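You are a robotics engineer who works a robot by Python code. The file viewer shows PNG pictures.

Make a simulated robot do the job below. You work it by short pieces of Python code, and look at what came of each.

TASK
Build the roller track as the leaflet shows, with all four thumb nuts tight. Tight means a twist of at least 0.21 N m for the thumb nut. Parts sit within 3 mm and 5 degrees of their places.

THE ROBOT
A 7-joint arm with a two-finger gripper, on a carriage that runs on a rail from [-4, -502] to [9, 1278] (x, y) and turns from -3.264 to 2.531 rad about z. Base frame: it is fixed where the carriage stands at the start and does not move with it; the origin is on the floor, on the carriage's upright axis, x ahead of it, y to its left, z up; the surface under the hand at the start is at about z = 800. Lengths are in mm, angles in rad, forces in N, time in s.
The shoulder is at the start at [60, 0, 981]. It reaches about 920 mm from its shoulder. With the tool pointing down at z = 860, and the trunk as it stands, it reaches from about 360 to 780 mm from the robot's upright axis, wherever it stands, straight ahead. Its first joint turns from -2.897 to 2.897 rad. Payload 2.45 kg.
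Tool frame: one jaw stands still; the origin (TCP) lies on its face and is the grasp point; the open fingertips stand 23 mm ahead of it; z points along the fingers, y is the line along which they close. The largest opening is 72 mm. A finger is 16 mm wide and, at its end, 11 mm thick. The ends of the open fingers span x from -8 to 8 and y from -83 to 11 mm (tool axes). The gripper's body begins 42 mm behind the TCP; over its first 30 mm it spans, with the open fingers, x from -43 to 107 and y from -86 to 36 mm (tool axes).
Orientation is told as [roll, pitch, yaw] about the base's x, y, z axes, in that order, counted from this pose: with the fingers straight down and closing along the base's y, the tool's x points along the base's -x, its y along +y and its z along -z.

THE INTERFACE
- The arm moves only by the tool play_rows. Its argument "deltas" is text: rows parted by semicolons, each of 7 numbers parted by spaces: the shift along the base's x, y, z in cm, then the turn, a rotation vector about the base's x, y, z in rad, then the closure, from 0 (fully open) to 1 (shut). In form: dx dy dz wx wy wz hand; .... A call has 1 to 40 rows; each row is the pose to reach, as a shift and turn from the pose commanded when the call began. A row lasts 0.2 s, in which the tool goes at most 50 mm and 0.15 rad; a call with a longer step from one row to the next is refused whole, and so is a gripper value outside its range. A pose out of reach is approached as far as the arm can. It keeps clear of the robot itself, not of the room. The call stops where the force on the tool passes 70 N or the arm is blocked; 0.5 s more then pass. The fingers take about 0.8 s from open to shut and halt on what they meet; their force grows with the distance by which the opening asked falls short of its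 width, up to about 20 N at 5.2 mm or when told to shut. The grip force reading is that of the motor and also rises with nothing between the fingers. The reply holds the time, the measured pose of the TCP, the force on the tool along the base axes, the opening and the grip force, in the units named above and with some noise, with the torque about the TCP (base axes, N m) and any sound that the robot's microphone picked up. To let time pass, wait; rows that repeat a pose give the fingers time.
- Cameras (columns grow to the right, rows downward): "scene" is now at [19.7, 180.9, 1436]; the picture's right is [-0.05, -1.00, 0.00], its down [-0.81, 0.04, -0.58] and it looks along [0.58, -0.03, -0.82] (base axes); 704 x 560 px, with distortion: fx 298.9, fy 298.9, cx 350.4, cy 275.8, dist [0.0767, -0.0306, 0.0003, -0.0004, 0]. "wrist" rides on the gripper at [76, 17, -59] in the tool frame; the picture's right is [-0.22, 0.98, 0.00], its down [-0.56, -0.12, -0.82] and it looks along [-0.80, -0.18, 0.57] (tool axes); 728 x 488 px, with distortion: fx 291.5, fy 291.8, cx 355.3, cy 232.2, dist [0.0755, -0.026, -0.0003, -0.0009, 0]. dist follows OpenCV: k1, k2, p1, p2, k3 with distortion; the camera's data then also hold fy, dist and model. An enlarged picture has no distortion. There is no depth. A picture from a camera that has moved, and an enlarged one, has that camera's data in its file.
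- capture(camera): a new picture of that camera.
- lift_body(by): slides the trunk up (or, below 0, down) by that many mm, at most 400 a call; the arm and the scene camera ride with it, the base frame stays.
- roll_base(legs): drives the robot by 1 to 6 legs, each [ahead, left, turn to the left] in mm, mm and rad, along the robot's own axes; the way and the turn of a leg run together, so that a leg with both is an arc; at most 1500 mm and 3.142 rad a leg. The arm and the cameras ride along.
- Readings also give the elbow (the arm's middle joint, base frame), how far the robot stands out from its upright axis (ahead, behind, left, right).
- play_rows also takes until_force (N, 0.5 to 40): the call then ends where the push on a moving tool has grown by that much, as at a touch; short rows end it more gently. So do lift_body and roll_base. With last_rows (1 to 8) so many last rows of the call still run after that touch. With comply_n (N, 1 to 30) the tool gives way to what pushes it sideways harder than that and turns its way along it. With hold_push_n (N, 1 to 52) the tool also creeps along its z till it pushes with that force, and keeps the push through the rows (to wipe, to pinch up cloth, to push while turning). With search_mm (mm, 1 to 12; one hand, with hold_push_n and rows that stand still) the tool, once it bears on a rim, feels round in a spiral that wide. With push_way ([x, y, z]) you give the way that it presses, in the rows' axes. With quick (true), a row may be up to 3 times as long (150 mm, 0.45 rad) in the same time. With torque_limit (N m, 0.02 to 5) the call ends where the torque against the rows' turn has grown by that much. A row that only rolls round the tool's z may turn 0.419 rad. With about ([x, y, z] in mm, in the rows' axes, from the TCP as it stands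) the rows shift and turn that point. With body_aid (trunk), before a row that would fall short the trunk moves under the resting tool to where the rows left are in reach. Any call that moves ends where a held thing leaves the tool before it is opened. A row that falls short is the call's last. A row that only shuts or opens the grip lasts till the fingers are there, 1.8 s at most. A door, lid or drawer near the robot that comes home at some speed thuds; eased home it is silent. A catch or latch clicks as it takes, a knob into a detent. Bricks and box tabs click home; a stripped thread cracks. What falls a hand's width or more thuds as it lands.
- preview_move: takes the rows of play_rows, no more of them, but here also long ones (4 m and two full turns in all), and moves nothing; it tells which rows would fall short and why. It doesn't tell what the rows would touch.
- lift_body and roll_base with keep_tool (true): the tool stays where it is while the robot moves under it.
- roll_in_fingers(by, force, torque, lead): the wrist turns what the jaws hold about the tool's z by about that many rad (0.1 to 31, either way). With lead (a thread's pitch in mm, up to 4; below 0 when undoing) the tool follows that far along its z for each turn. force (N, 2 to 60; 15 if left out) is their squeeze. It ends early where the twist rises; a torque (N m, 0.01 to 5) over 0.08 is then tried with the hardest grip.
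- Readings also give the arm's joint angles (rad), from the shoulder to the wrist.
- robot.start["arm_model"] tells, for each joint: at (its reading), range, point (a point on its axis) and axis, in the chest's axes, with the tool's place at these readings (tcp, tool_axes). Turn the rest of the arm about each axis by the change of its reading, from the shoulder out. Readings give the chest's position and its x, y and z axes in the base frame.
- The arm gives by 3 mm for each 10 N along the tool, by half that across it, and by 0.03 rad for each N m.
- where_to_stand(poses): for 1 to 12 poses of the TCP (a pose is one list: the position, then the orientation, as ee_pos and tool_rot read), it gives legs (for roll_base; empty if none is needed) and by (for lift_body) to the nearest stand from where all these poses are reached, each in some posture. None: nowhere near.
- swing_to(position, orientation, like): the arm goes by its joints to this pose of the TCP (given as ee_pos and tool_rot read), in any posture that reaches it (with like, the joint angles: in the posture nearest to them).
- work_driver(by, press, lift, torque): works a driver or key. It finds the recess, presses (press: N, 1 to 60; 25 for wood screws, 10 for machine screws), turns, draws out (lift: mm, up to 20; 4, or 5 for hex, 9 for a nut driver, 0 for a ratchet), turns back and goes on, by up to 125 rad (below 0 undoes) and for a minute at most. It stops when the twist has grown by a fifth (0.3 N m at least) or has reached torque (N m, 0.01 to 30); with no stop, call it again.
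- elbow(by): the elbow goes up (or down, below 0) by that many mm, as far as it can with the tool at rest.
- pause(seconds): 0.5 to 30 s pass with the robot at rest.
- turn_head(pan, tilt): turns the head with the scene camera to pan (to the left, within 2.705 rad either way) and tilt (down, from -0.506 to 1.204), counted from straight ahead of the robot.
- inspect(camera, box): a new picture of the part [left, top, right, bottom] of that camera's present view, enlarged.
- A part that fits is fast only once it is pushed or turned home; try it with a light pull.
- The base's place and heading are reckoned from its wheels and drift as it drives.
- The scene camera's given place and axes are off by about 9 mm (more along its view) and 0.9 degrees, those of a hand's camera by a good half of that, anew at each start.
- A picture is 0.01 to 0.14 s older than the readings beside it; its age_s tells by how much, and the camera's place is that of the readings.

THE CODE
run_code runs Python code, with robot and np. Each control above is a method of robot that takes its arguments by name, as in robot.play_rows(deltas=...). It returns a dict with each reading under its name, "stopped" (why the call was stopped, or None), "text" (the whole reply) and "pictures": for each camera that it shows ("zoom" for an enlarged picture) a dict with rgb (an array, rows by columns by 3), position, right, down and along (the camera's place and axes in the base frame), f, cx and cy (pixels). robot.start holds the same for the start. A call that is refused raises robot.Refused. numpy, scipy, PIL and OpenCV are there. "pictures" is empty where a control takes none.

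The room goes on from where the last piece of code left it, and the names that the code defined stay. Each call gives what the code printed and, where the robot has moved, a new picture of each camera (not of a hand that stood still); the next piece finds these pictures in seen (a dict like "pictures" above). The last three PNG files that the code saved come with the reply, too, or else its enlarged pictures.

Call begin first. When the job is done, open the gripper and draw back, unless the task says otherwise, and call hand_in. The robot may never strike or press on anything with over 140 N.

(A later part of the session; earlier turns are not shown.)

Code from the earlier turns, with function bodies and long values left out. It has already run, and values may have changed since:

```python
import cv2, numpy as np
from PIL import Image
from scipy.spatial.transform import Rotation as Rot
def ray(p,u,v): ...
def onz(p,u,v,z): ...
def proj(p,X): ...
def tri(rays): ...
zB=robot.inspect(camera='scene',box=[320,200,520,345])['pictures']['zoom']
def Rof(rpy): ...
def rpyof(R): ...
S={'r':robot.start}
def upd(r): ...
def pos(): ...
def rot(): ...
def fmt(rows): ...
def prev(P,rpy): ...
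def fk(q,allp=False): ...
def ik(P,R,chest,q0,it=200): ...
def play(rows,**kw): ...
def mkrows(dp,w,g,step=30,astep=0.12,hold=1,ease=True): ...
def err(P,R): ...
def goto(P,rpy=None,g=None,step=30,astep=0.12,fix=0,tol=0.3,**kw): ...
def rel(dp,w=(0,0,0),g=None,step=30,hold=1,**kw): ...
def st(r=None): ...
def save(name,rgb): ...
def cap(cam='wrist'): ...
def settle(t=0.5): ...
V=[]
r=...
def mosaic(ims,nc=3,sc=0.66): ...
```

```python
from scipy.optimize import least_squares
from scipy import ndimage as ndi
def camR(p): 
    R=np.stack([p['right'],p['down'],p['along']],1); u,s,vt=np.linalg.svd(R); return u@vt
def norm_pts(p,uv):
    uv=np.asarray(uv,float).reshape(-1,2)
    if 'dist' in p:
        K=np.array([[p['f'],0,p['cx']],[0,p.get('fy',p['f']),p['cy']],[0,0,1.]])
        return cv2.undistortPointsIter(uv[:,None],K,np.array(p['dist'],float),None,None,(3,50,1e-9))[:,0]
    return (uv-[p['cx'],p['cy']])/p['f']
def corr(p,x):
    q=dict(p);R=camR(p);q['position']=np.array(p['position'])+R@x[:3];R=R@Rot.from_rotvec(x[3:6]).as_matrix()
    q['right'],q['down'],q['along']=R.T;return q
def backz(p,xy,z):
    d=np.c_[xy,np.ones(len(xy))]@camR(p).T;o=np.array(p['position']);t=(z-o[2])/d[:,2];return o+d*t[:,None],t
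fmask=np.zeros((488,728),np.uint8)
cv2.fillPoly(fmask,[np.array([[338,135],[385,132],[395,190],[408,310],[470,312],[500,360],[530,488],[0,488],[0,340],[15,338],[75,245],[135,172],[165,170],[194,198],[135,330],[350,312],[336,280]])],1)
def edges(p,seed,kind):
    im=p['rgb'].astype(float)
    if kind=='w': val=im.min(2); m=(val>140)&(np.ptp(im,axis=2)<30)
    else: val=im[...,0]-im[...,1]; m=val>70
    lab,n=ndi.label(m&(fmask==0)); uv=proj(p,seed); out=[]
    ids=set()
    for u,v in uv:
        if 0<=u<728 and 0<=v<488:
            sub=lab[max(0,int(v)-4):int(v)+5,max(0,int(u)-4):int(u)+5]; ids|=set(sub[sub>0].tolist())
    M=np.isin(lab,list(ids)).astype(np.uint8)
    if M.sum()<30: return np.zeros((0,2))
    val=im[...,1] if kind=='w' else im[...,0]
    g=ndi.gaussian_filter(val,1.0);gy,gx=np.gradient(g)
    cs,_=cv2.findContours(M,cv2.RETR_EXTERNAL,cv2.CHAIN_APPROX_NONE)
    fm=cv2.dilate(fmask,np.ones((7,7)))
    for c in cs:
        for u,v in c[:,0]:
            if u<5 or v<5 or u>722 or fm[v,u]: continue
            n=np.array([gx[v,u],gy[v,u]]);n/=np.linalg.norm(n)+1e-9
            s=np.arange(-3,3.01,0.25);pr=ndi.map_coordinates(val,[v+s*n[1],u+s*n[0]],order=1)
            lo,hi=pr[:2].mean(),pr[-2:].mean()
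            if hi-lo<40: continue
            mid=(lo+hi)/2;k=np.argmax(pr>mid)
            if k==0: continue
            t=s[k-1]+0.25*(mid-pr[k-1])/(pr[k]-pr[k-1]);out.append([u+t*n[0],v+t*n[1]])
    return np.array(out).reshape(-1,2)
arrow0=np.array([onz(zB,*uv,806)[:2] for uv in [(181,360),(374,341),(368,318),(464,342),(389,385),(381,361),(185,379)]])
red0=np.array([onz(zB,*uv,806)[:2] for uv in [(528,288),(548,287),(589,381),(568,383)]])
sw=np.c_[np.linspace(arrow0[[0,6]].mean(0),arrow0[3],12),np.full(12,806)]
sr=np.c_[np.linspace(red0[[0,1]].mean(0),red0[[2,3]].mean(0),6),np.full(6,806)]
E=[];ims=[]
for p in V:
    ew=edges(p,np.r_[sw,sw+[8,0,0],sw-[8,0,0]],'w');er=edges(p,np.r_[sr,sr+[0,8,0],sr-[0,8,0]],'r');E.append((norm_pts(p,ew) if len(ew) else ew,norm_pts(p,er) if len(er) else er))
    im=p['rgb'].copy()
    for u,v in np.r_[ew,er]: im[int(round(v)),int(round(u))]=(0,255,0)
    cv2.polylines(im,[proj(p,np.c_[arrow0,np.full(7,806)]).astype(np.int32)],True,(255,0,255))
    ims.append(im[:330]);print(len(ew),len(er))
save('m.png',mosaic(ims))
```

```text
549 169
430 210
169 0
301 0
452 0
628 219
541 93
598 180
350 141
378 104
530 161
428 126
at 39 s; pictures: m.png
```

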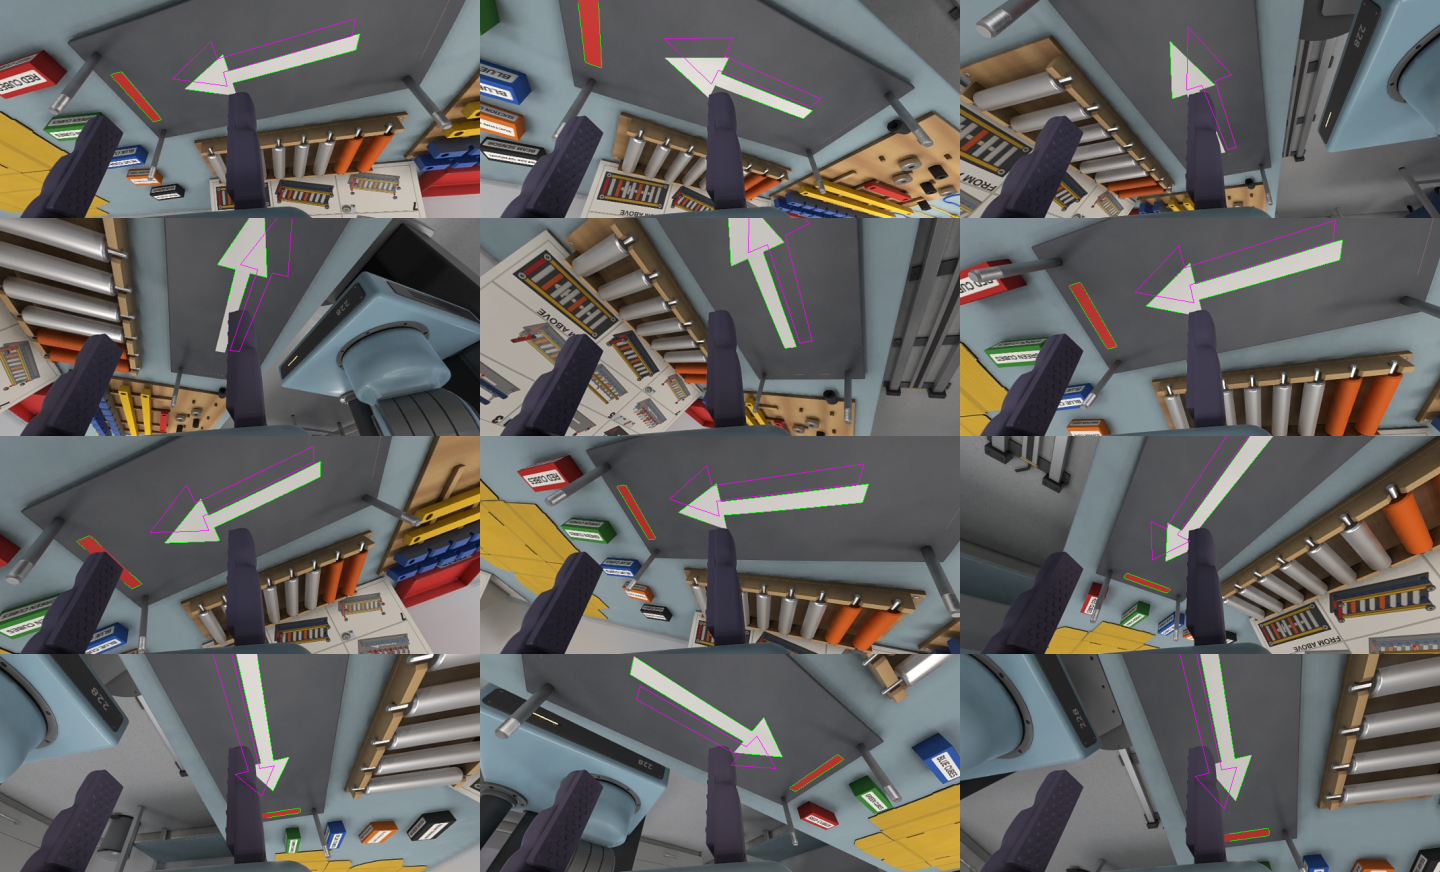

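```python
def toN(p,X):
    c=(np.atleast_2d(X)-p['position'])@camR(p);return c[:,:2]/c[:,2:]
def polyd(pts,poly):
    a=poly;b=np.roll(poly,-1,0);d=b-a
    t=np.clip(((pts[:,None]-a)*d).sum(2)/(d*d).sum(1),0,1);r=pts[:,None]-(a+t[...,None]*d)
    D=np.linalg.norm(r,axis=2);k=D.argmin(1);i=np.arange(len(pts))
    return D[i,k]*np.sign(r[i,k,0]*d[k,1]-r[i,k,1]*d[k,0])
def res(x,split=False):
    out=[]
    A=np.c_[x[7:21].reshape(7,2),np.full(7,x[6])];B=np.c_[x[21:29].reshape(4,2),np.full(4,x[6])]
    for p,(ew,er) in zip(V,E):
        q=corr(p,x[:6]*[1,1,1,.01,.01,.01]);o=[polyd(ew,toN(q,A))*291]
        if len(er): o.append(polyd(er,toN(q,B))*291)
        out.append(np.concatenate(o))
    return out if split else np.concatenate(out)
x0=np.r_[np.zeros(6),806,(arrow0+[14,5]).ravel(),(red0+[14,5]).ravel()]
# rigid first
def rig(y): 
    x=x0.copy();x[:7]=y[:7];x[7:]+=np.tile(y[7:9],11);return x
s=least_squares(lambda y:res(rig(y)),np.r_[x0[:7],0,0],loss='soft_l1',f_scale=2)
s=least_squares(res,rig(s.x),loss='soft_l1',f_scale=0.5)
print(s.x); print([round(float(np.sqrt((o**2).mean())),2) for o in res(s.x,True)])
HE=s.x[:6]*[1,1,1,.01,.01,.01]; ZP=s.x[6]; ARW=s.x[7:21].reshape(7,2); RED=s.x[21:].reshape(4,2)
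```

```text
[   5.25    4.78    0.12    0.52   -1.39    0.46  808.28  428.61  122.67  436.06  -15.12  456.51  -14.22  431.21  -78.32  399.18  -16.81  419.49
  -15.99  412.05  121.85  475.02 -136.37  476.02 -152.22  394.8  -156.51  393.82 -140.62]
[1.54, 0.26, 0.38, 0.75, 0.58, 0.31, 0.42, 0.38, 0.62, 0.49, 0.6, 0.51]
at 39 s; pictures: none, as the robot has not moved
```

```python
A=np.c_[ARW,np.full(7,ZP)];B=np.c_[RED,np.full(4,ZP)]
for p,(ew,er),o in zip(V,E,res(s.x,True)):
    def f(y):
        q=corr(p,HE);q['position']=q['position']+[y[0],y[1],0]
        o=[polyd(ew,toN(q,A))*291]
        if len(er): o.append(polyd(er,toN(q,B))*291)
        return np.concatenate(o)
    t=least_squares(f,[0,0],loss='soft_l1',f_scale=0.5)
    print(t.x,np.median(np.abs(o)).round(2),np.median(np.abs(f(t.x))).round(2))
def wz(box):
    p=robot.inspect(camera='wrist',box=[int(b) for b in box])['pictures']['zoom'];p=corr(p,HE);p['tcp']=pos();p['R']=rot();return p
def wcap():
    p=corr(cap(),HE);p['R']=rot();return p
def look(X,half=45,W=None):
    W=W or wcap();u,v=proj(W,X)[0]
    h=half*488/728
    u=np.clip(u,half,728-half);v=np.clip(v,h,488-h)
    return wz([u-half,v-h,u+half,v+h])
W=wcap()
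print('cam in tool',rot().T@(W['position']-pos()), rot().T@camR(W))
# rough stud tips from earlier views
def C(i): return corr(V[i],HE)
k=1/0.66
print('FR',tri([ray(C(0),151*k,176*k),ray(C(1),(557-480)*k,137*k),ray(C(5),(1087-960)*k,(507-322)*k),ray(C(10),(893-480)*k,(1108-966)*k)]))
print('NR',tri([ray(C(0),57*k,108*k),ray(C(6),12*k,(789-644)*k),ray(C(7),(549-480)*k,(708-644)*k),ray(C(5),(972-960)*k,(380-322)*k)]))
print('FL',tri([ray(C(0),444*k,124*k),ray(C(6),415*k,(729-644)*k),ray(C(1),(821-480)*k,191*k)]))
```

```text
[ 1.38 -1.65] 1.56 0.16
[0.09 0.05] 0.12 0.14
[-0.16 -0.54] 0.22 0.06
[-0.56  0.48] 0.78 0.15
[ 0.11 -0.72] 0.24 0.28
[0.07 0.34] 0.18 0.11
[-0.37  0.19] 0.4 0.08
[-0.06 -0.27] 0.15 0.11
[-0.39 -0.85] 0.59 0.12
[-0.31  1.05] 0.46 0.11
[0.1  0.92] 0.18 0.13
[ 0.37 -0.56] 0.48 0.08
cam in tool [ 72.55  21.63 -62.1 ] [[-0.23 -0.56 -0.79]
 [ 0.97 -0.13 -0.19]
 [ 0.01 -0.82  0.58]]
FR (array([ 497.82, -145.  ,  892.44]), [1.320908294364842, 2.295698024086795, 0.3737688279260246, 1.0930888521116047])
NR (array([ 371.98, -154.26,  894.21]), [3.9992016493411833, 3.0304518121711634, 1.1518066563879492, 2.277227597156271])
FL (array([481.92, 191.24, 882.07]), [1.5051794457435648, 0.9316058887088629, 2.3708138642883916])
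at 39 s; pictures: none, as the robot has not moved
```

```python
T0={'FL':np.array([476,186,882.]),'NL':np.array([351,178,882.]),'FR':np.array([497.5,-145,893.]),'NR':np.array([372,-154,893.])}
goto([420,100,960],[0,0,-0.7])
SV={}
for n,yaw in [('FL',0.0)]:
    R=Rof([0,0,yaw]);P=T0[n]-R@[0,-20,45]
    goto(P+[0,0,25],[0,0,yaw]);goto(P,[0,0,yaw]);settle();st()
    z=look(T0[n]-[0,0,20],100);SV[n,yaw]=z
    z2=look(T0[n],45);print(proj(z2,T0[n]),z2['f'])
```

```text
t 44.9 pos [475.3, 206.3, 924.9] rot [0.006, -0.004, -0.002] F [-0.2, 0.3, -0.3] T [0.01, 0.02, 0.01] w 72.1 0.0 q [0.25, 0.333, 0.62, 1.962, -0.527, 1.068, 0.202]
   > mean force: [0.01, -0.11, -0.15]
[[369.26 246.59]] 2387.4
at 45 s; pictures: scene, wrist, 086_zoom.png, 088_zoom.png
```

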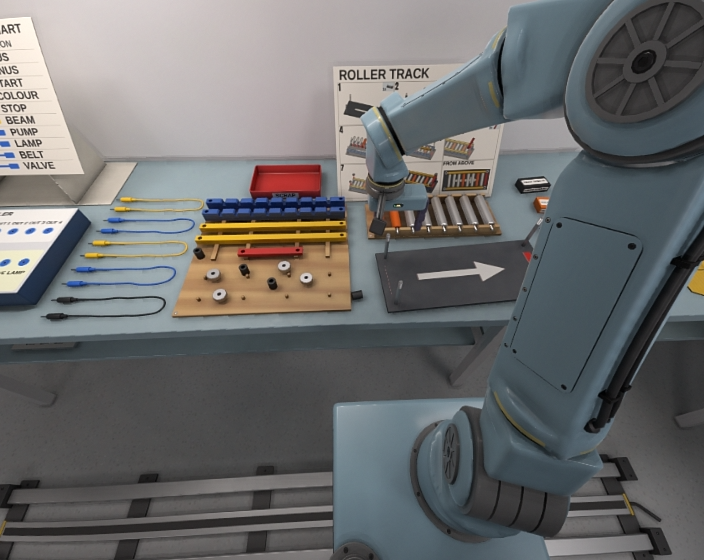

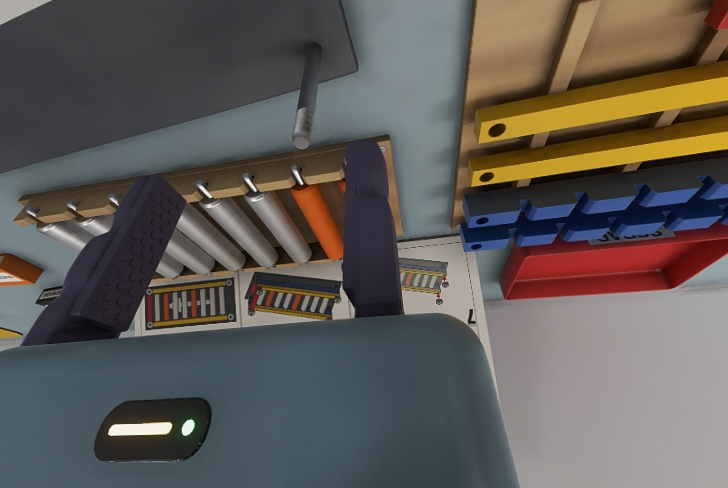

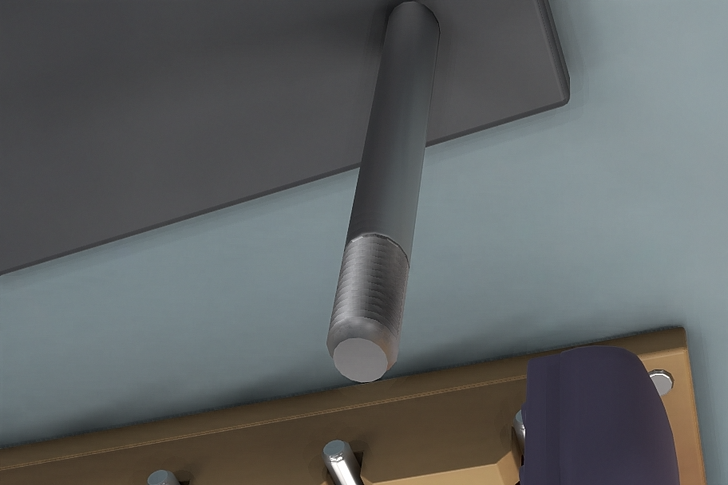

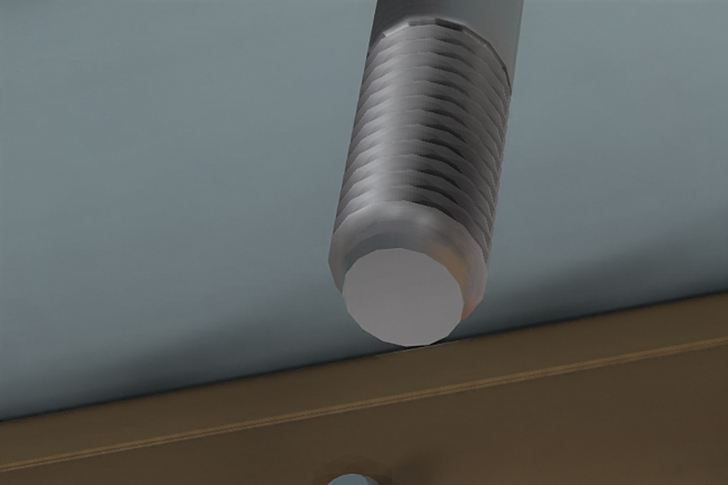

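```python
def ortho(p,c,half=10,res=0.05,Rp=None):
    # picture of the plane through c; up = +x, left = +y (or the axes of Rp)
    hx,hy=(half,half) if np.isscalar(half) else half
    a=np.arange(hx,-hx-1e-9,-res);b=np.arange(hy,-hy-1e-9,-res)
    Rp=np.eye(3) if Rp is None else Rp
    G=np.array(c,float)+a[:,None,None]*Rp[:,0]+b[None,:,None]*Rp[:,1]
    uv=proj(p,G.reshape(-1,3)).reshape(len(a),len(b),2).astype(np.float32)
    return cv2.remap(p['rgb'],uv[...,0],uv[...,1],cv2.INTER_CUBIC)
def fitc(p,c,r0,rng=4,dr=0.12,res=0.05,sig=1.5,Rp=None,arc=None):
    half=r0*(1+dr)+rng+1
    im=ortho(p,c,half,res,Rp);f=ndi.gaussian_filter(im.astype(np.float32),(sig,sig,0))
    gy,gx=np.gradient(f,axis=(0,1));n=im.shape[0];c0=half/res
    th=np.linspace(0,2*np.pi,72,endpoint=False) if arc is None else np.linspace(arc[0],arc[1],48)
    cs,sn=-np.sin(th),-np.cos(th)   # th counted from +x toward +y
    def score(U,Vv,r):
        u=(U[:,None]+r*cs).astype(np.float32);v=(Vv[:,None]+r*sn).astype(np.float32)
        g=cv2.remap(gx,u,v,cv2.INTER_LINEAR)*cs[None,:,None]+cv2.remap(gy,u,v,cv2.INTER_LINEAR)*sn[None,:,None]
        return np.sqrt(np.linalg.norm(g,axis=2)).mean(1)
    stp=max(2,rng/res/45)
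    g=np.arange(-rng/res,rng/res+1,stp);U,Vv=[a.ravel()+c0 for a in np.meshgrid(g,g)];best=(0,)
    for r in np.arange(r0*(1-dr),r0*(1+dr)+1e-6,res*2)/res:
        sc=score(U,Vv,r);k=sc.argmax()
        if sc[k]>best[0]: best=(sc[k],U[k],Vv[k],r)
    g=np.arange(-3,3.1,0.25);U,Vv=[a.ravel() for a in np.meshgrid(g,g)];b0=best
    for r in b0[3]+np.arange(-2,2.1,0.25):
        sc=score(U+b0[1],Vv+b0[2],r);k=sc.argmax()
        if sc[k]>best[0]: best=(sc[k],U[k]+b0[1],Vv[k]+b0[2],r)
    _,u,v,r=best;Rp=np.eye(3) if Rp is None else Rp
    X=np.array(c,float)+(c0-v)*res*Rp[:,0]+(c0-u)*res*Rp[:,1]
    o=im.copy()
    for t in np.linspace(0,2*np.pi,24,endpoint=False): cv2.circle(o,(int(round(u+r*np.cos(t))),int(round(v+r*np.sin(t)))),max(1,n//200),(0,255,0),-1)
    d=X-p['position']
    return dict(X=X,r=r*res,ray=(np.array(p['position']),d/np.linalg.norm(d)),im=cv2.resize(o,(300,300),interpolation=cv2.INTER_AREA),score=best[0])
SF={}
def studview(n,yaw,off=(0,-20,45),up=25):
    R=Rof([0,0,yaw]);P=T0[n]-R@np.array(off,float)
    goto([pos()[0],pos()[1],max(pos()[2],P[2]+up)])
    goto(P+[0,0,up],[0,0,yaw]);goto(P,[0,0,yaw]);settle()
    z=look(T0[n],55);f=fitc(z,T0[n],3.0,rng=7);SF.setdefault(n,[]).append(f);f['q']=S['r']['joint angles']
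    print(n,yaw,f['X'],round(f['r'],2),round(f['score'],2),f['q'])
for yaw in [0,1.5,-1.5]: studview('FL',yaw)
print(tri([f['ray'] for f in SF['FL']]))
save('m.png',mosaic([f['im'] for f in SF['FL']],sc=1))
```

```text
FL 0 [479.58 188.14 882.  ] 3.23 3.68 [0.246, 0.333, 0.613, 1.953, -0.524, 1.084, 0.19]
FL 1.5 [477.04 191.49 882.  ] 3.23 6.94 [0.524, 0.346, 0.913, 2.032, -0.641, 1.087, -1.223]
FL -1.5 [475.1  183.93 882.  ] 3.23 7.56 [0.054, 0.326, 0.316, 1.911, -0.414, 1.077, 1.529]
(array([476.25, 188.7 , 886.51]), [1.177573067953288, 1.047756158744607, 1.3731330920290257])
at 61 s; pictures: scene, wrist, m.png
```

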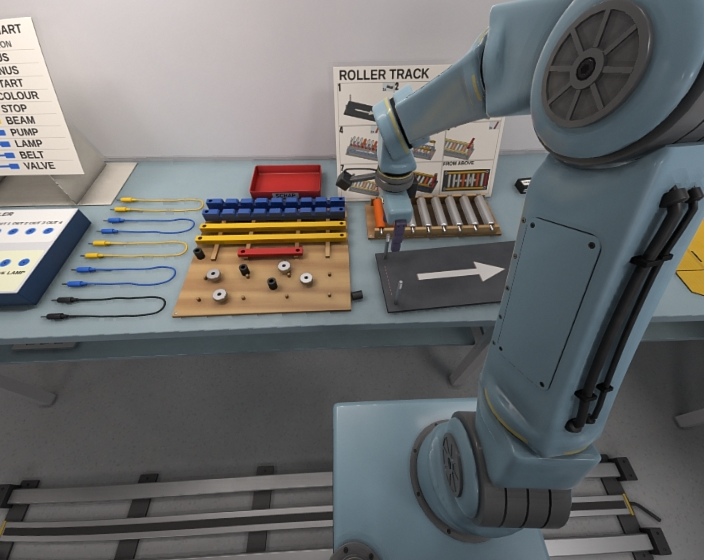

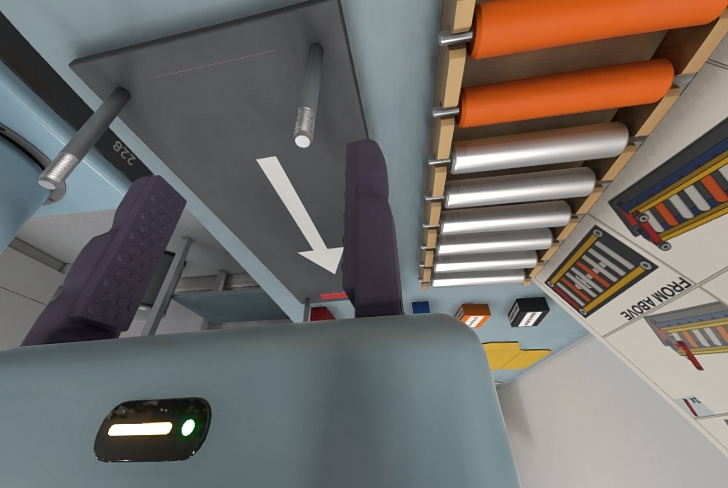

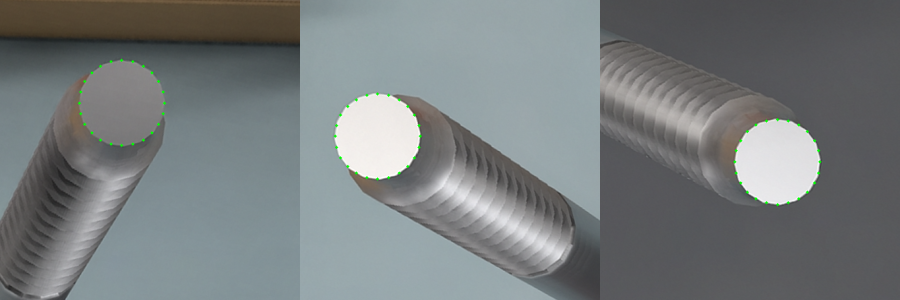

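```python
T0['FL']=np.array([476.3,188.7,886.5]);T0['NL']=np.array([352.5,181,886.5]);T0['FR']=np.array([497.5,-141.5,897]);T0['NR']=np.array([373.5,-149.5,897])
for n,ys in [('NL',[-1.5,0,1.5]),('NR',[1.3,0,-1.5]),('FR',[-1.5,0,1.4])]:
    for yaw in ys: studview(n,yaw)
    print(tri([f['ray'] for f in SF[n]]))
save('m.png',mosaic([f['im'] for n in ['NL','NR','FR'] for f in SF[n]],sc=0.8))
```

```text
NL -1.5 [352.93 178.07 886.5 ] 3.09 6.91 [0.099, 0.051, 0.37, 2.269, -0.278, 0.96, 1.527]
NL 0 [354.07 178.97 886.5 ] 3.1 4.99 [0.038, 0.024, 0.384, 2.307, -0.257, 0.948, 0.098]
NL 1.5 [351.73 179.15 886.5 ] 3.08 7.38 [-0.024, -0.042, 0.269, 2.368, -0.232, 0.946, -1.473]
(array([352.76, 179.01, 887.12]), [0.5916381586147169, 0.8262713963769185, 1.1888235070251978])
NR 1.3 [ 375.15 -150.33  897.  ] 3.05 7.74 [0.435, 0.171, -0.29, 2.075, -0.223, 1.054, -2.342]
NR 0 [ 375.27 -148.76  897.  ] 3.04 4.02 [0.333, 0.187, -0.337, 2.065, -0.211, 1.052, -0.993]
NR -1.5 [ 375.67 -150.94  897.  ] 3.05 6.14 [0.195, 0.26, -0.534, 1.979, -0.131, 1.108, 0.389]
(array([ 375.61, -149.95,  896.74]), [0.3229664952491151, 1.0075456434937855, 0.9681674950536443])
FR -1.5 [ 500.11 -141.86  897.  ] 3.05 6.81 [0.155, 0.494, -0.469, 1.623, -0.11, 1.271, 0.452]
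FR 0 [ 499.65 -141.84  897.  ] 3.09 3.19 [0.372, 0.401, -0.131, 1.717, -0.276, 1.213, -0.855]
FR 1.4 [ 498.38 -141.24  897.  ] 3.12 7.78 [0.625, 0.38, 0.141, 1.758, -0.38, 1.185, -2.194]
(array([ 499.37, -141.6 ,  896.97]), [0.7766573747150923, 0.3106733058295033, 1.0245673886434563])
at 104 s; pictures: scene, wrist, m.png
```

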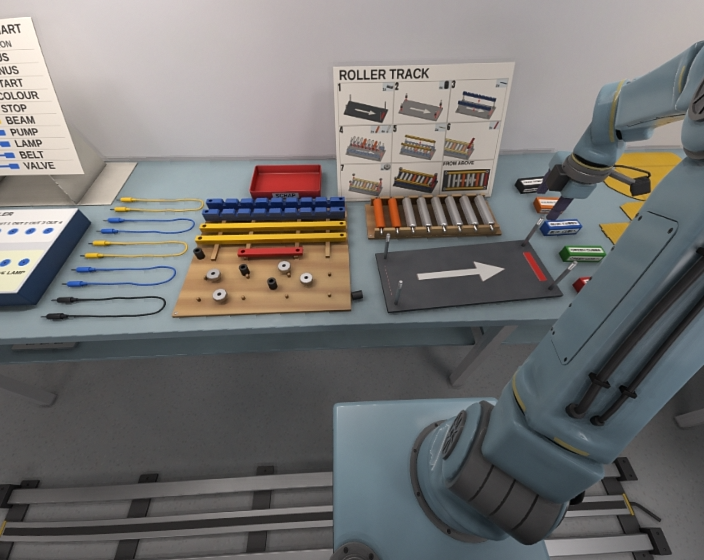

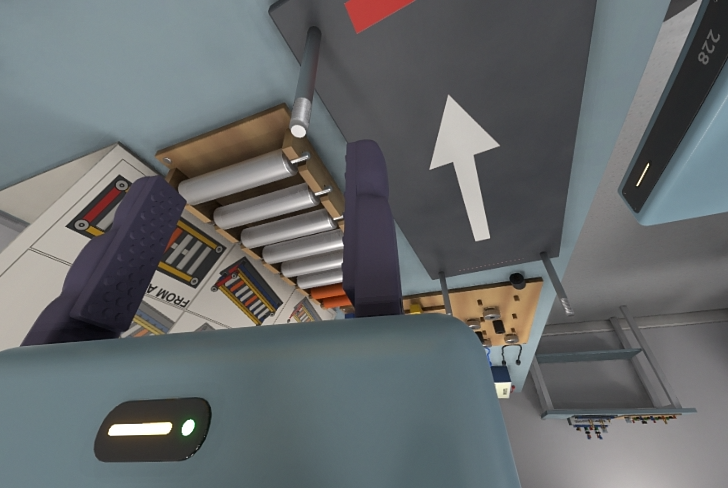

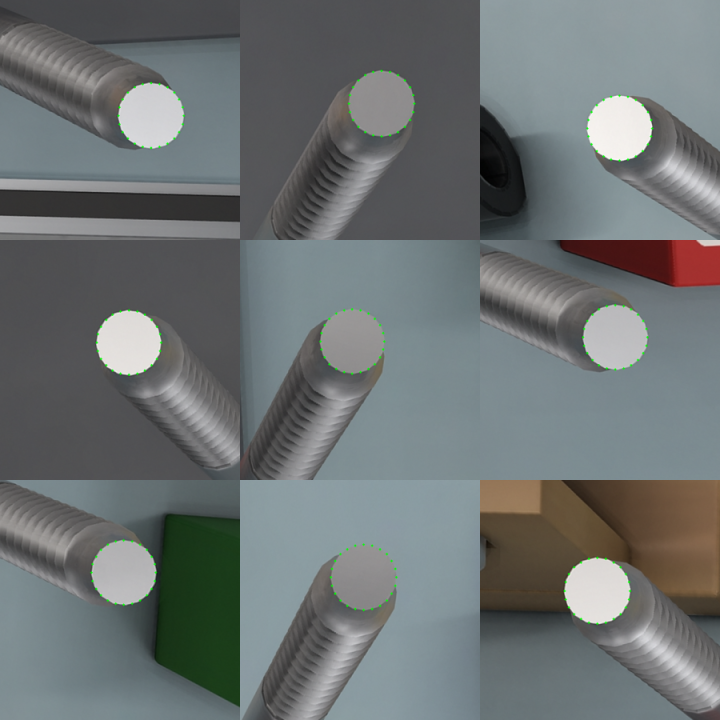

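```python
TIP={n:tri([f['ray'] for f in SF[n]])[0] for n in SF}
goto([pos()[0],pos()[1],970]);goto([420,100,970],[0,0,0.3]);goto([385,330,930],[0,0,0]);settle();st()
B1=wcap()
goto([385,480,930],[0,0,0]);settle();st();B2=wcap()
save('a.png',B1['rgb'][::-1,::-1]);
sc=robot.inspect(camera='scene',box=[360,200,600,330])['pictures']['zoom']
save('b.png',sc['rgb'])
```

```text
t 110.8 pos [382.9, 329.8, 933.3] rot [-0.004, -0.002, 0.001] F [0.2, 0.9, 0.3] T [0.01, 0.01, -0.01] w 72.1 0.0 q [-0.298, 0.223, 0.375, 2.047, -0.387, 1.04, 0.454]
   > mean force: [-0.04, -0.17, 0.12]
t 113.3 pos [385.9, 480.1, 929.1] rot [0.004, -0.002, 0.0] F [-0.1, 0.4, 0.2] T [-0.01, -0.02, 0.01] w 72.1 0.1 q [-0.585, 0.461, 0.387, 1.703, -0.524, 1.189, 0.712]
   > mean force: [-0.1, -0.27, 0.33]
at 113 s; pictures: scene, wrist, a.png, b.png
```

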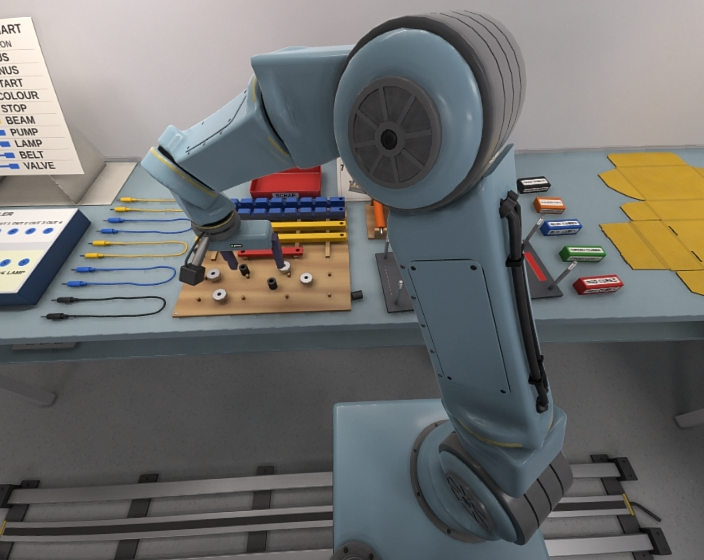

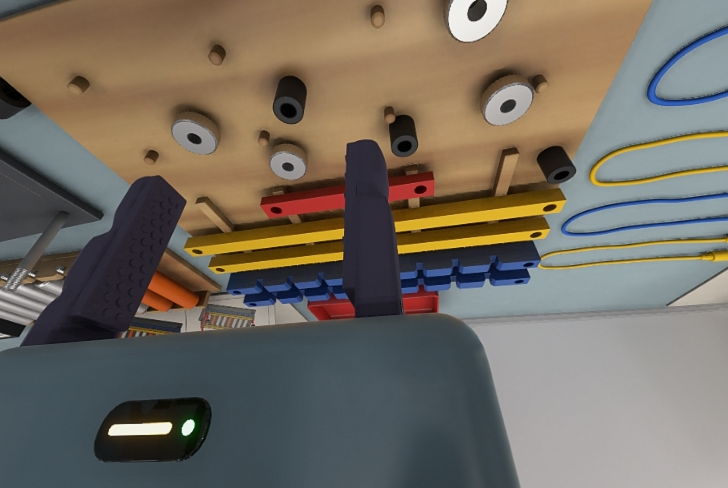

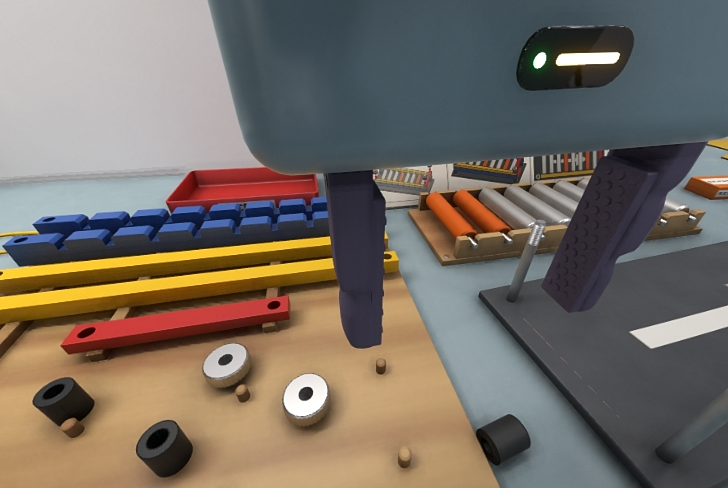

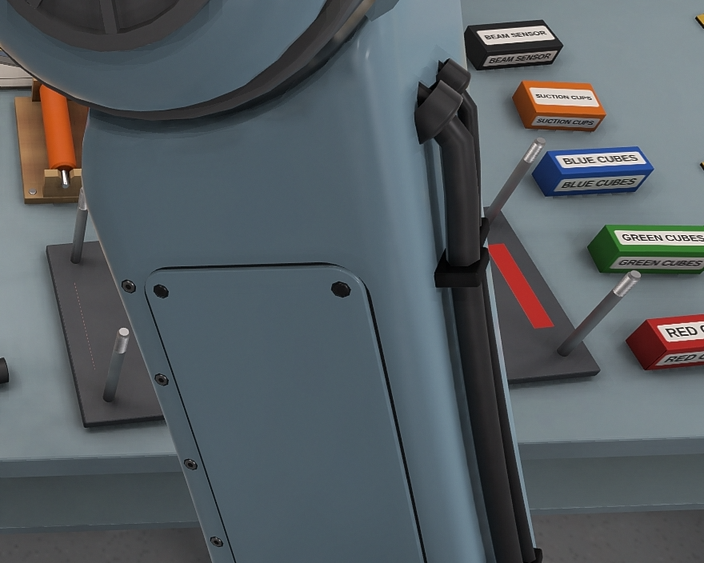

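```python
def fl(u,v): return 727-u,487-v
G={}
for n,a,b in [('s1',(158,439),(288,110)),('s2',(56,391),(404,146)),('n1',(306,394),(193,138)),('n2',(225,359),(287,166)),('redL',(86,332),(421,189)),('redR',(274,305),(277,210))]:
    X,e=tri([ray(B1,*fl(*a)),ray(B2,*b)]);G[n]=X;print(n,X,np.round(e,2))
G['s3']=onz(B2,563,175,G['s1'][2]);G['n3']=onz(B2,508,105,G['n1'][2]);G['n4']=onz(B2,477,8,G['n1'][2]);print(G)
def partview(X,yaw,off=(0,-30,50),half=90,zs=900):
    R=Rof([0,0,yaw]);P=np.array(X)-R@np.array(off,float)
    if np.linalg.norm((P-pos())[:2])>5 and (pos()[2]<zs):
        goto([pos()[0],pos()[1],zs])
    goto([P[0],P[1],max(P[2]+10,zs)],[0,0,yaw]);goto(P,[0,0,yaw]);settle()
    return look(X,half)
fs=[]
for yaw in [0,1.5]:
    z=partview(G['s1'],yaw);fs.append(fitc(z,G['s1'],10,rng=4,dr=0.15,res=0.1));fs.append(fitc(z,G['s1'],5,rng=4,dr=0.2))
    print(fs[-2]['X'],fs[-2]['r'],fs[-1]['X'],fs[-1]['r'])
print(tri([fs[0]['ray'],fs[2]['ray']]))
save('a.png',z['rgb'][::-1,::-1]);save('m.png',mosaic([f['im'] for f in fs],4,1))
```

```text
s1 [406.23 440.16 830.38] [0.3 0.3]
s2 [449.38 505.59 828.96] [0.18 0.18]
n1 [414.62 367.7  825.2 ] [0.37 0.37]
n2 [451.47 418.2  824.85] [0.59 0.59]
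redL [498.66 515.1  825.38] [0.22 0.22]
redR [494.9  389.13 826.14] [0.18 0.18]
{'s1': array([406.23, 440.16, 830.38]), 's2': array([449.38, 505.59, 828.96]), 'n1': array([414.62, 367.7 , 825.2 ]), 'n2': array([451.47, 418.2 , 824.85]), 'redL': array([498.66, 515.1 , 825.38]), 'redR': array([494.9 , 389.13, 826.14]), 's3': array([502.97, 616.26, 830.38]), 'n3': array([437.38, 569.31, 825.2 ]), 'n4': array([382.18, 545.9 , 825.2 ])}
[406.93 438.83 830.38] 9.124999999999998 [406.95 438.82 830.38] 4.649999999999998
[405.85 436.36 830.38] 9.124999999999998 [405.89 436.42 830.38] 4.624999999999998
(array([407.59, 437.85, 828.18]), [0.6119142698674578, 0.6119142698673746])
at 121 s; pictures: scene, wrist, a.png, m.png
```

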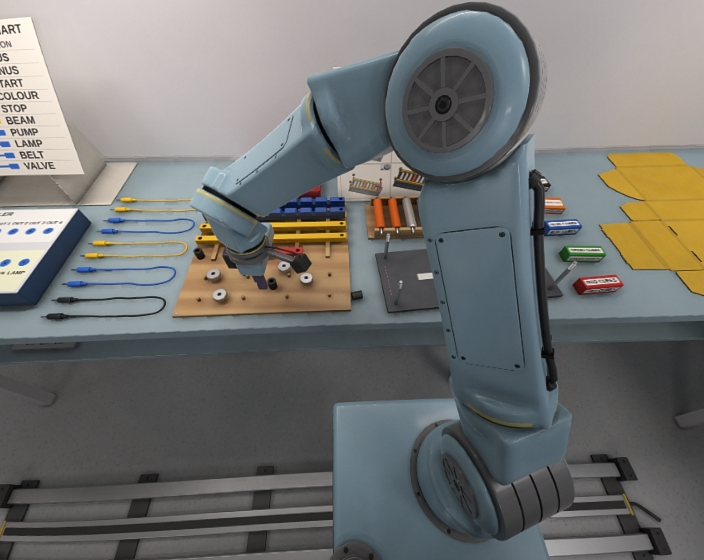

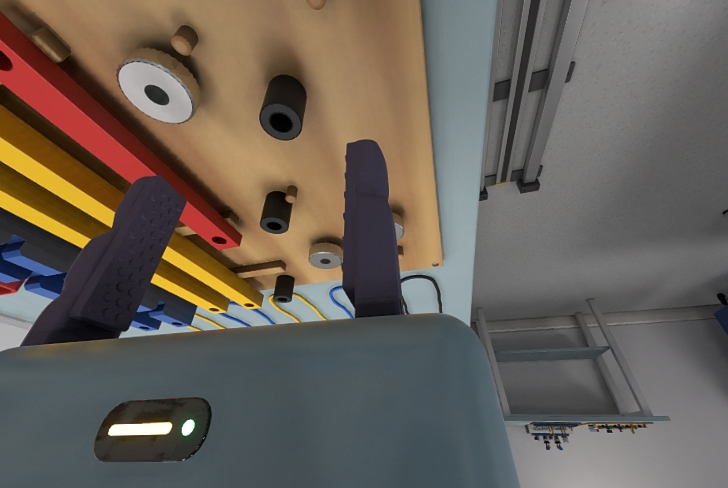

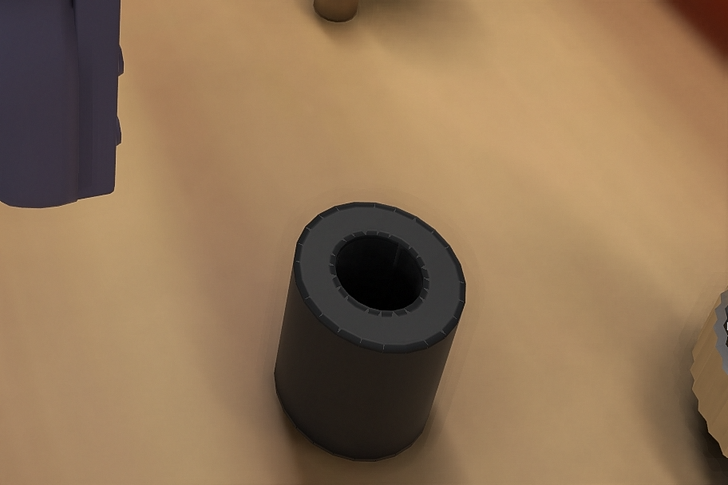

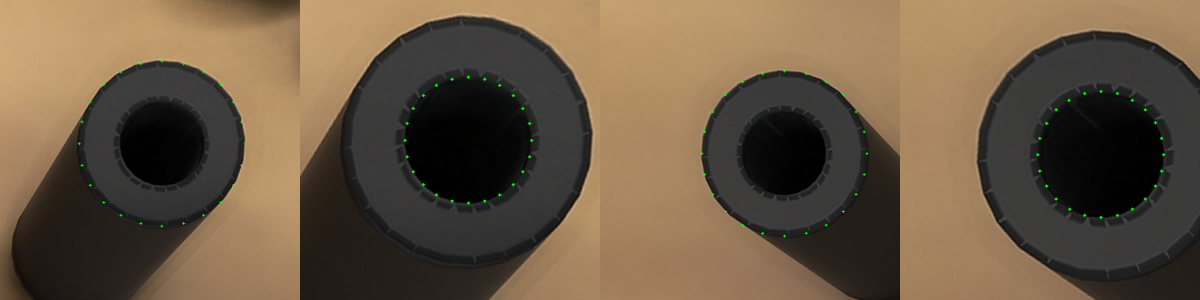

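```python
def t2w(v): return pos()+np.atleast_2d(v)@rot().T
def draw(p,pts,col=(0,255,0),closed=False,im=None):
    im=p['rgb'].copy() if im is None else im
    cv2.polylines(im,[np.round(proj(p,pts)*8).astype(np.int32)],closed,col,1,cv2.LINE_AA,3);return im
def bright(im,g=0.6): return (255*(im/255.)**g).astype(np.uint8)
z=wz([270,120,450,240]);z['rgb']=bright(z['rgb'])
im=draw(z,t2w([[8,0,0],[8,0,23],[-8,0,23],[-8,0,0]]),closed=True);im=draw(z,t2w([[8,0,23],[8,11,23],[8,11,0]]),im=im)
save('a.png',im)
z=wz([70,150,250,270]);z['rgb']=bright(z['rgb'])
im=draw(z,t2w([[8,-72,0],[8,-72,23],[-8,-72,23],[-8,-72,0]]),closed=True);im=draw(z,t2w([[8,-72,23],[8,-83,23],[8,-83,0]]),im=im)
save('b.png',im)
z=look(G['n3'],40);save('c.png',z['rgb'][::-1,::-1])
```

```text
at 121 s; pictures: a.png, b.png, c.png
```

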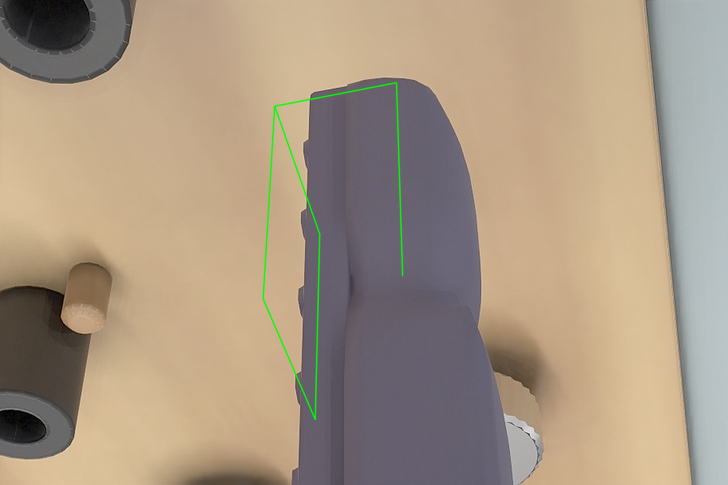

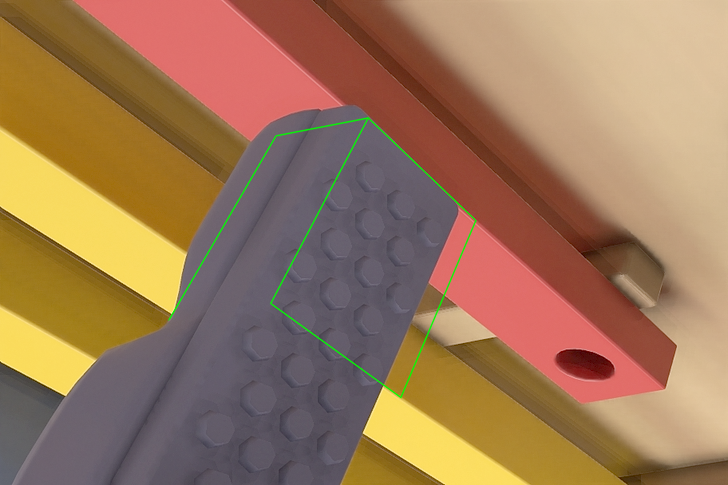

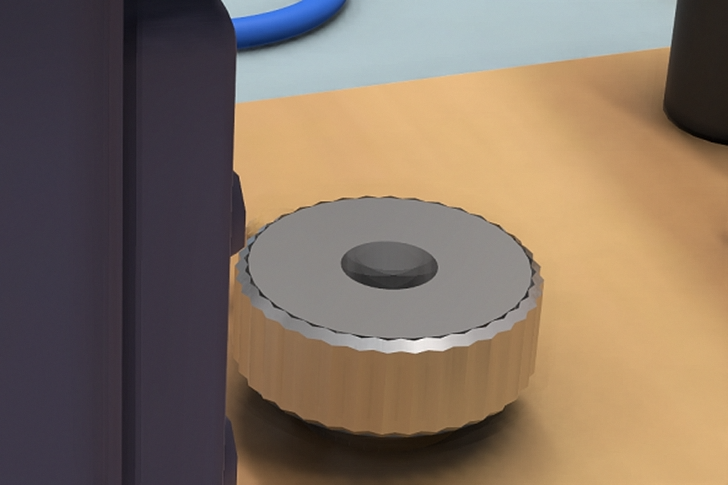

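```python
z=look(G['s1']-[0,0,10],90)
f=fitc(z,[406,436.4,831.],9,rng=3,dr=0.05,res=0.1);print(f['X'],f['r'])
im=bright(z['rgb'])
def circ(c,r,Rp=np.eye(3),n=48):
    t=np.linspace(0,2*np.pi,n);return np.array(c)+r*(np.cos(t)[:,None]*Rp[:,0]+np.sin(t)[:,None]*Rp[:,1])
for h,c in [(0,(0,255,0)),(20,(255,0,0)),(24,(0,255,255)),(28,(255,0,255))]: im=draw(z,circ(f['X']-[0,0,h],f['r']),c,im=im)
save('a.png',im[::-1,::-1])
goto([pos()[0],pos()[1],900]);goto([385,400,880],[0,0,0],g=1.0);goto([385,400,845],fix=1);st()
r=rel([0,0,-22],step=1.0,hold=0,until_force=2.5);st();settle();st()
rel([0,0,40]);st()
```

```text
[405.55 436.02 831.  ] 9.049999999999997
t 126.0 pos [385.7, 400.4, 844.5] rot [0.001, -0.002, 0.005] F [0.0, 0.6, 0.5] T [0.02, 0.04, -0.01] w 0.0 14.7 q [-0.466, 0.459, 0.363, 2.021, -0.463, 0.819, 0.764]
   > joints allow a turn about the tool's z of: [4.712, -4.189]
STOPPED: stopped in row 7: the force on the tool changed by as much as was asked; the commanded pose now lies on the row's line, as far along as the tool got
t 128.0 pos [384.8, 399.8, 840.8] rot [0.001, -0.001, 0.005] F [-0.6, 0.3, 0.0] T [0.01, 0.01, -0.02] w 0.0 15.2 q [-0.468, 0.464, 0.36, 2.023, -0.463, 0.812, 0.77]
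   > joints allow a turn about the tool's z of: [4.712, -4.189]
   > stopped in row 7: the force on the tool changed by as much as was asked; the commanded pose now lies on the row's line, as far along as the tool got
t 128.5 pos [384.8, 399.8, 840.8] rot [0.001, -0.001, 0.005] F [-0.3, -0.5, 0.2] T [-0.02, -0.02, 0.02] w 0.0 14.7 q [-0.468, 0.464, 0.36, 2.023, -0.463, 0.812, 0.77]
   > mean force: [0.0, -0.09, 0.16]
t 130.0 pos [385.3, 399.3, 882.1] rot [0.001, -0.001, 0.005] F [0.7, 0.0, 0.0] T [0.0, -0.01, 0.0] w 0.0 14.3 q [-0.449, 0.396, 0.382, 1.977, -0.452, 0.939, 0.691]
   > joints allow a turn about the tool's z of: [4.712, -4.189]
at 130 s; pictures: scene, wrist, a.png
```

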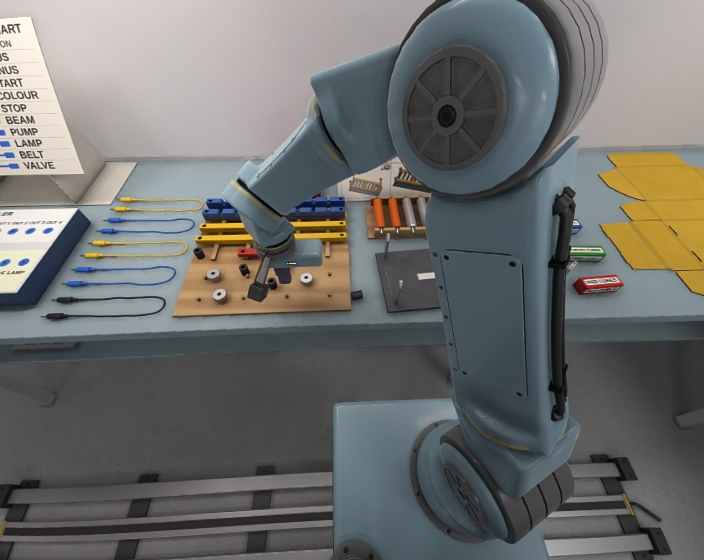

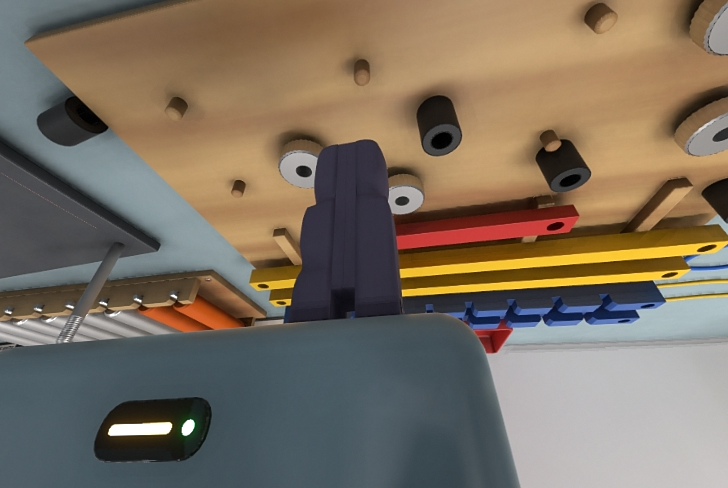

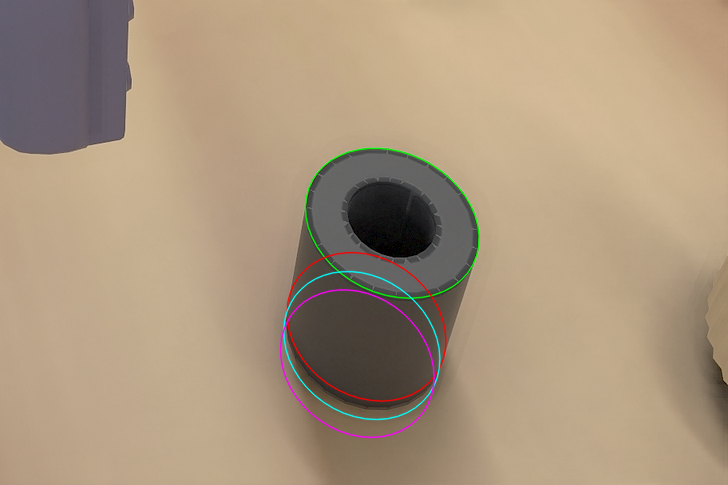

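```python
W=wcap();print('peg',onz(W,362,79,818),onz(W,601,22,818),onz(W,175,112,818),onz(W,237,192,818),onz(W,547,143,818))
goto([385,365,880]);goto([380,365,845],fix=1);st()
r=rel([0,0,-22],step=1.0,hold=0,until_force=3);st();settle();st()
rel([0,0,45]);st()
```

```text
peg [378.41 409.33 818.  ] [379.3  497.73 818.  ] [374.99 320.53 818.  ] [429.74 318.38 818.  ] [432.68 494.78 818.  ]
t 132.4 pos [379.9, 364.5, 845.5] rot [0.001, -0.001, 0.005] F [-0.3, -0.1, -0.4] T [0.0, -0.03, 0.01] w 0.0 14.5 q [-0.41, 0.407, 0.354, 2.11, -0.428, 0.768, 0.714]
   > joints allow a turn about the tool's z of: [4.887, -4.189]
STOPPED: stopped in row 16: the force on the tool changed by as much as was asked; the commanded pose now lies on the row's line, as far along as the tool got
t 136.2 pos [379.1, 365.2, 831.3] rot [0.001, -0.001, 0.005] F [0.7, -0.1, -0.4] T [0.01, 0.0, 0.01] w 0.0 15.0 q [-0.422, 0.433, 0.34, 2.121, -0.433, 0.726, 0.74]
   > joints allow a turn about the tool's z of: [4.887, -4.363]
   > stopped in row 16: the force on the tool changed by as much as was asked; the commanded pose now lies on the row's line, as far along as the tool got
t 136.7 pos [379.2, 365.3, 831.3] rot [0.001, -0.001, 0.005] F [0.4, -0.3, 0.9] T [-0.03, 0.0, -0.01] w 0.0 15.4 q [-0.422, 0.433, 0.34, 2.121, -0.433, 0.726, 0.74]
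   > mean force: [0.31, -0.03, -0.29]
t 137.6 pos [379.3, 364.8, 875.2] rot [0.001, -0.002, 0.005] F [-0.1, 0.4, -0.8] T [0.01, 0.03, 0.02] w 0.0 15.0 q [-0.391, 0.349, 0.372, 2.08, -0.415, 0.866, 0.646]
   > joints allow a turn about the tool's z of: [4.887, -4.189]
at 138 s; pictures: scene, wrist
```

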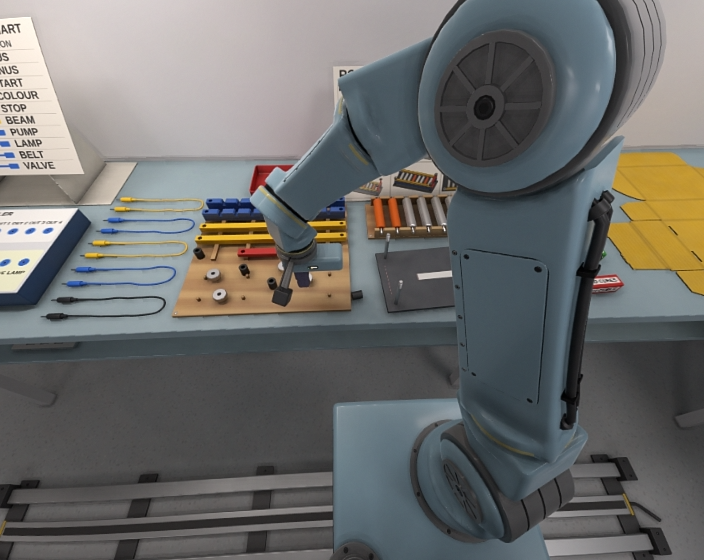

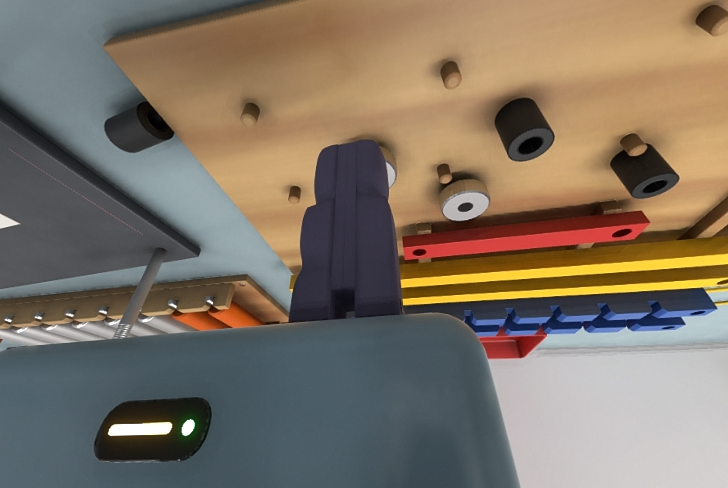

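```python
def gw(w): return 1-w/72.
def w2t(X): return (np.array(X)-pos())@rot()
def grip(g,n=2):
    S['g']=g;return play([[0,0,0,0,0,0,g]]*n)
def hover(X,yaw,yoff,ztcp,w,zs=900,up=22,rpy=None):
    rpy=[0,0,yaw] if rpy is None else rpy
    R=Rof(rpy);P=np.array(X,float)-R@np.array([0,yoff,0.]);P[2]=ztcp+up
    if np.linalg.norm((P-pos())[:2])>6:
        if pos()[2]<zs-3: goto([pos()[0],pos()[1],zs])
        goto([P[0],P[1],max(zs,P[2])],rpy,g=gw(w))
    goto(P,rpy,g=gw(w),fix=1);settle()
def down(P,rpy=None,F=4,step=2.5):
    R=rot() if rpy is None else Rof(rpy)
    dp,w=err(P,R);r=play(mkrows(dp,w,S['g'],step,hold=1,ease=False),until_force=F);return r
X=np.array([406.8,438,830.])
hover(X,0,-10.5,841.5,36)
z=look(X,70);f=fitc(z,X,9,rng=4,dr=0.05,res=0.1);print(f['X'],f['r'],w2t(f['X']))
P=f['X']-rot()@[0,-10,0];P[2]=841.5
down(P);st()
z=look(f['X'],70);f2=fitc(z,f['X'],9,rng=3,dr=0.05,res=0.1);print(f2['X'],f2['r'],w2t(f2['X']))
save('m.png',mosaic([f['im'],f2['im']],2,1))
```

```text
[404.68 440.25 830.  ] 9.024999999999997 [ 1.48 -8.31 33.01]
t 143.9 pos [405.3, 450.4, 842.7] rot [-0.001, 0.0, 0.006] F [-0.1, -0.4, 0.1] T [-0.01, 0.03, 0.0] w 35.9 0.1 q [-0.552, 0.555, 0.337, 1.843, -0.494, 0.916, 0.771]
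   > joints allow a turn about the tool's z of: [4.538, -4.189]
[407.4  439.68 830.  ] 9.274999999999997 [ -2.04 -10.72  12.71]
at 144 s; pictures: scene, wrist, m.png
```

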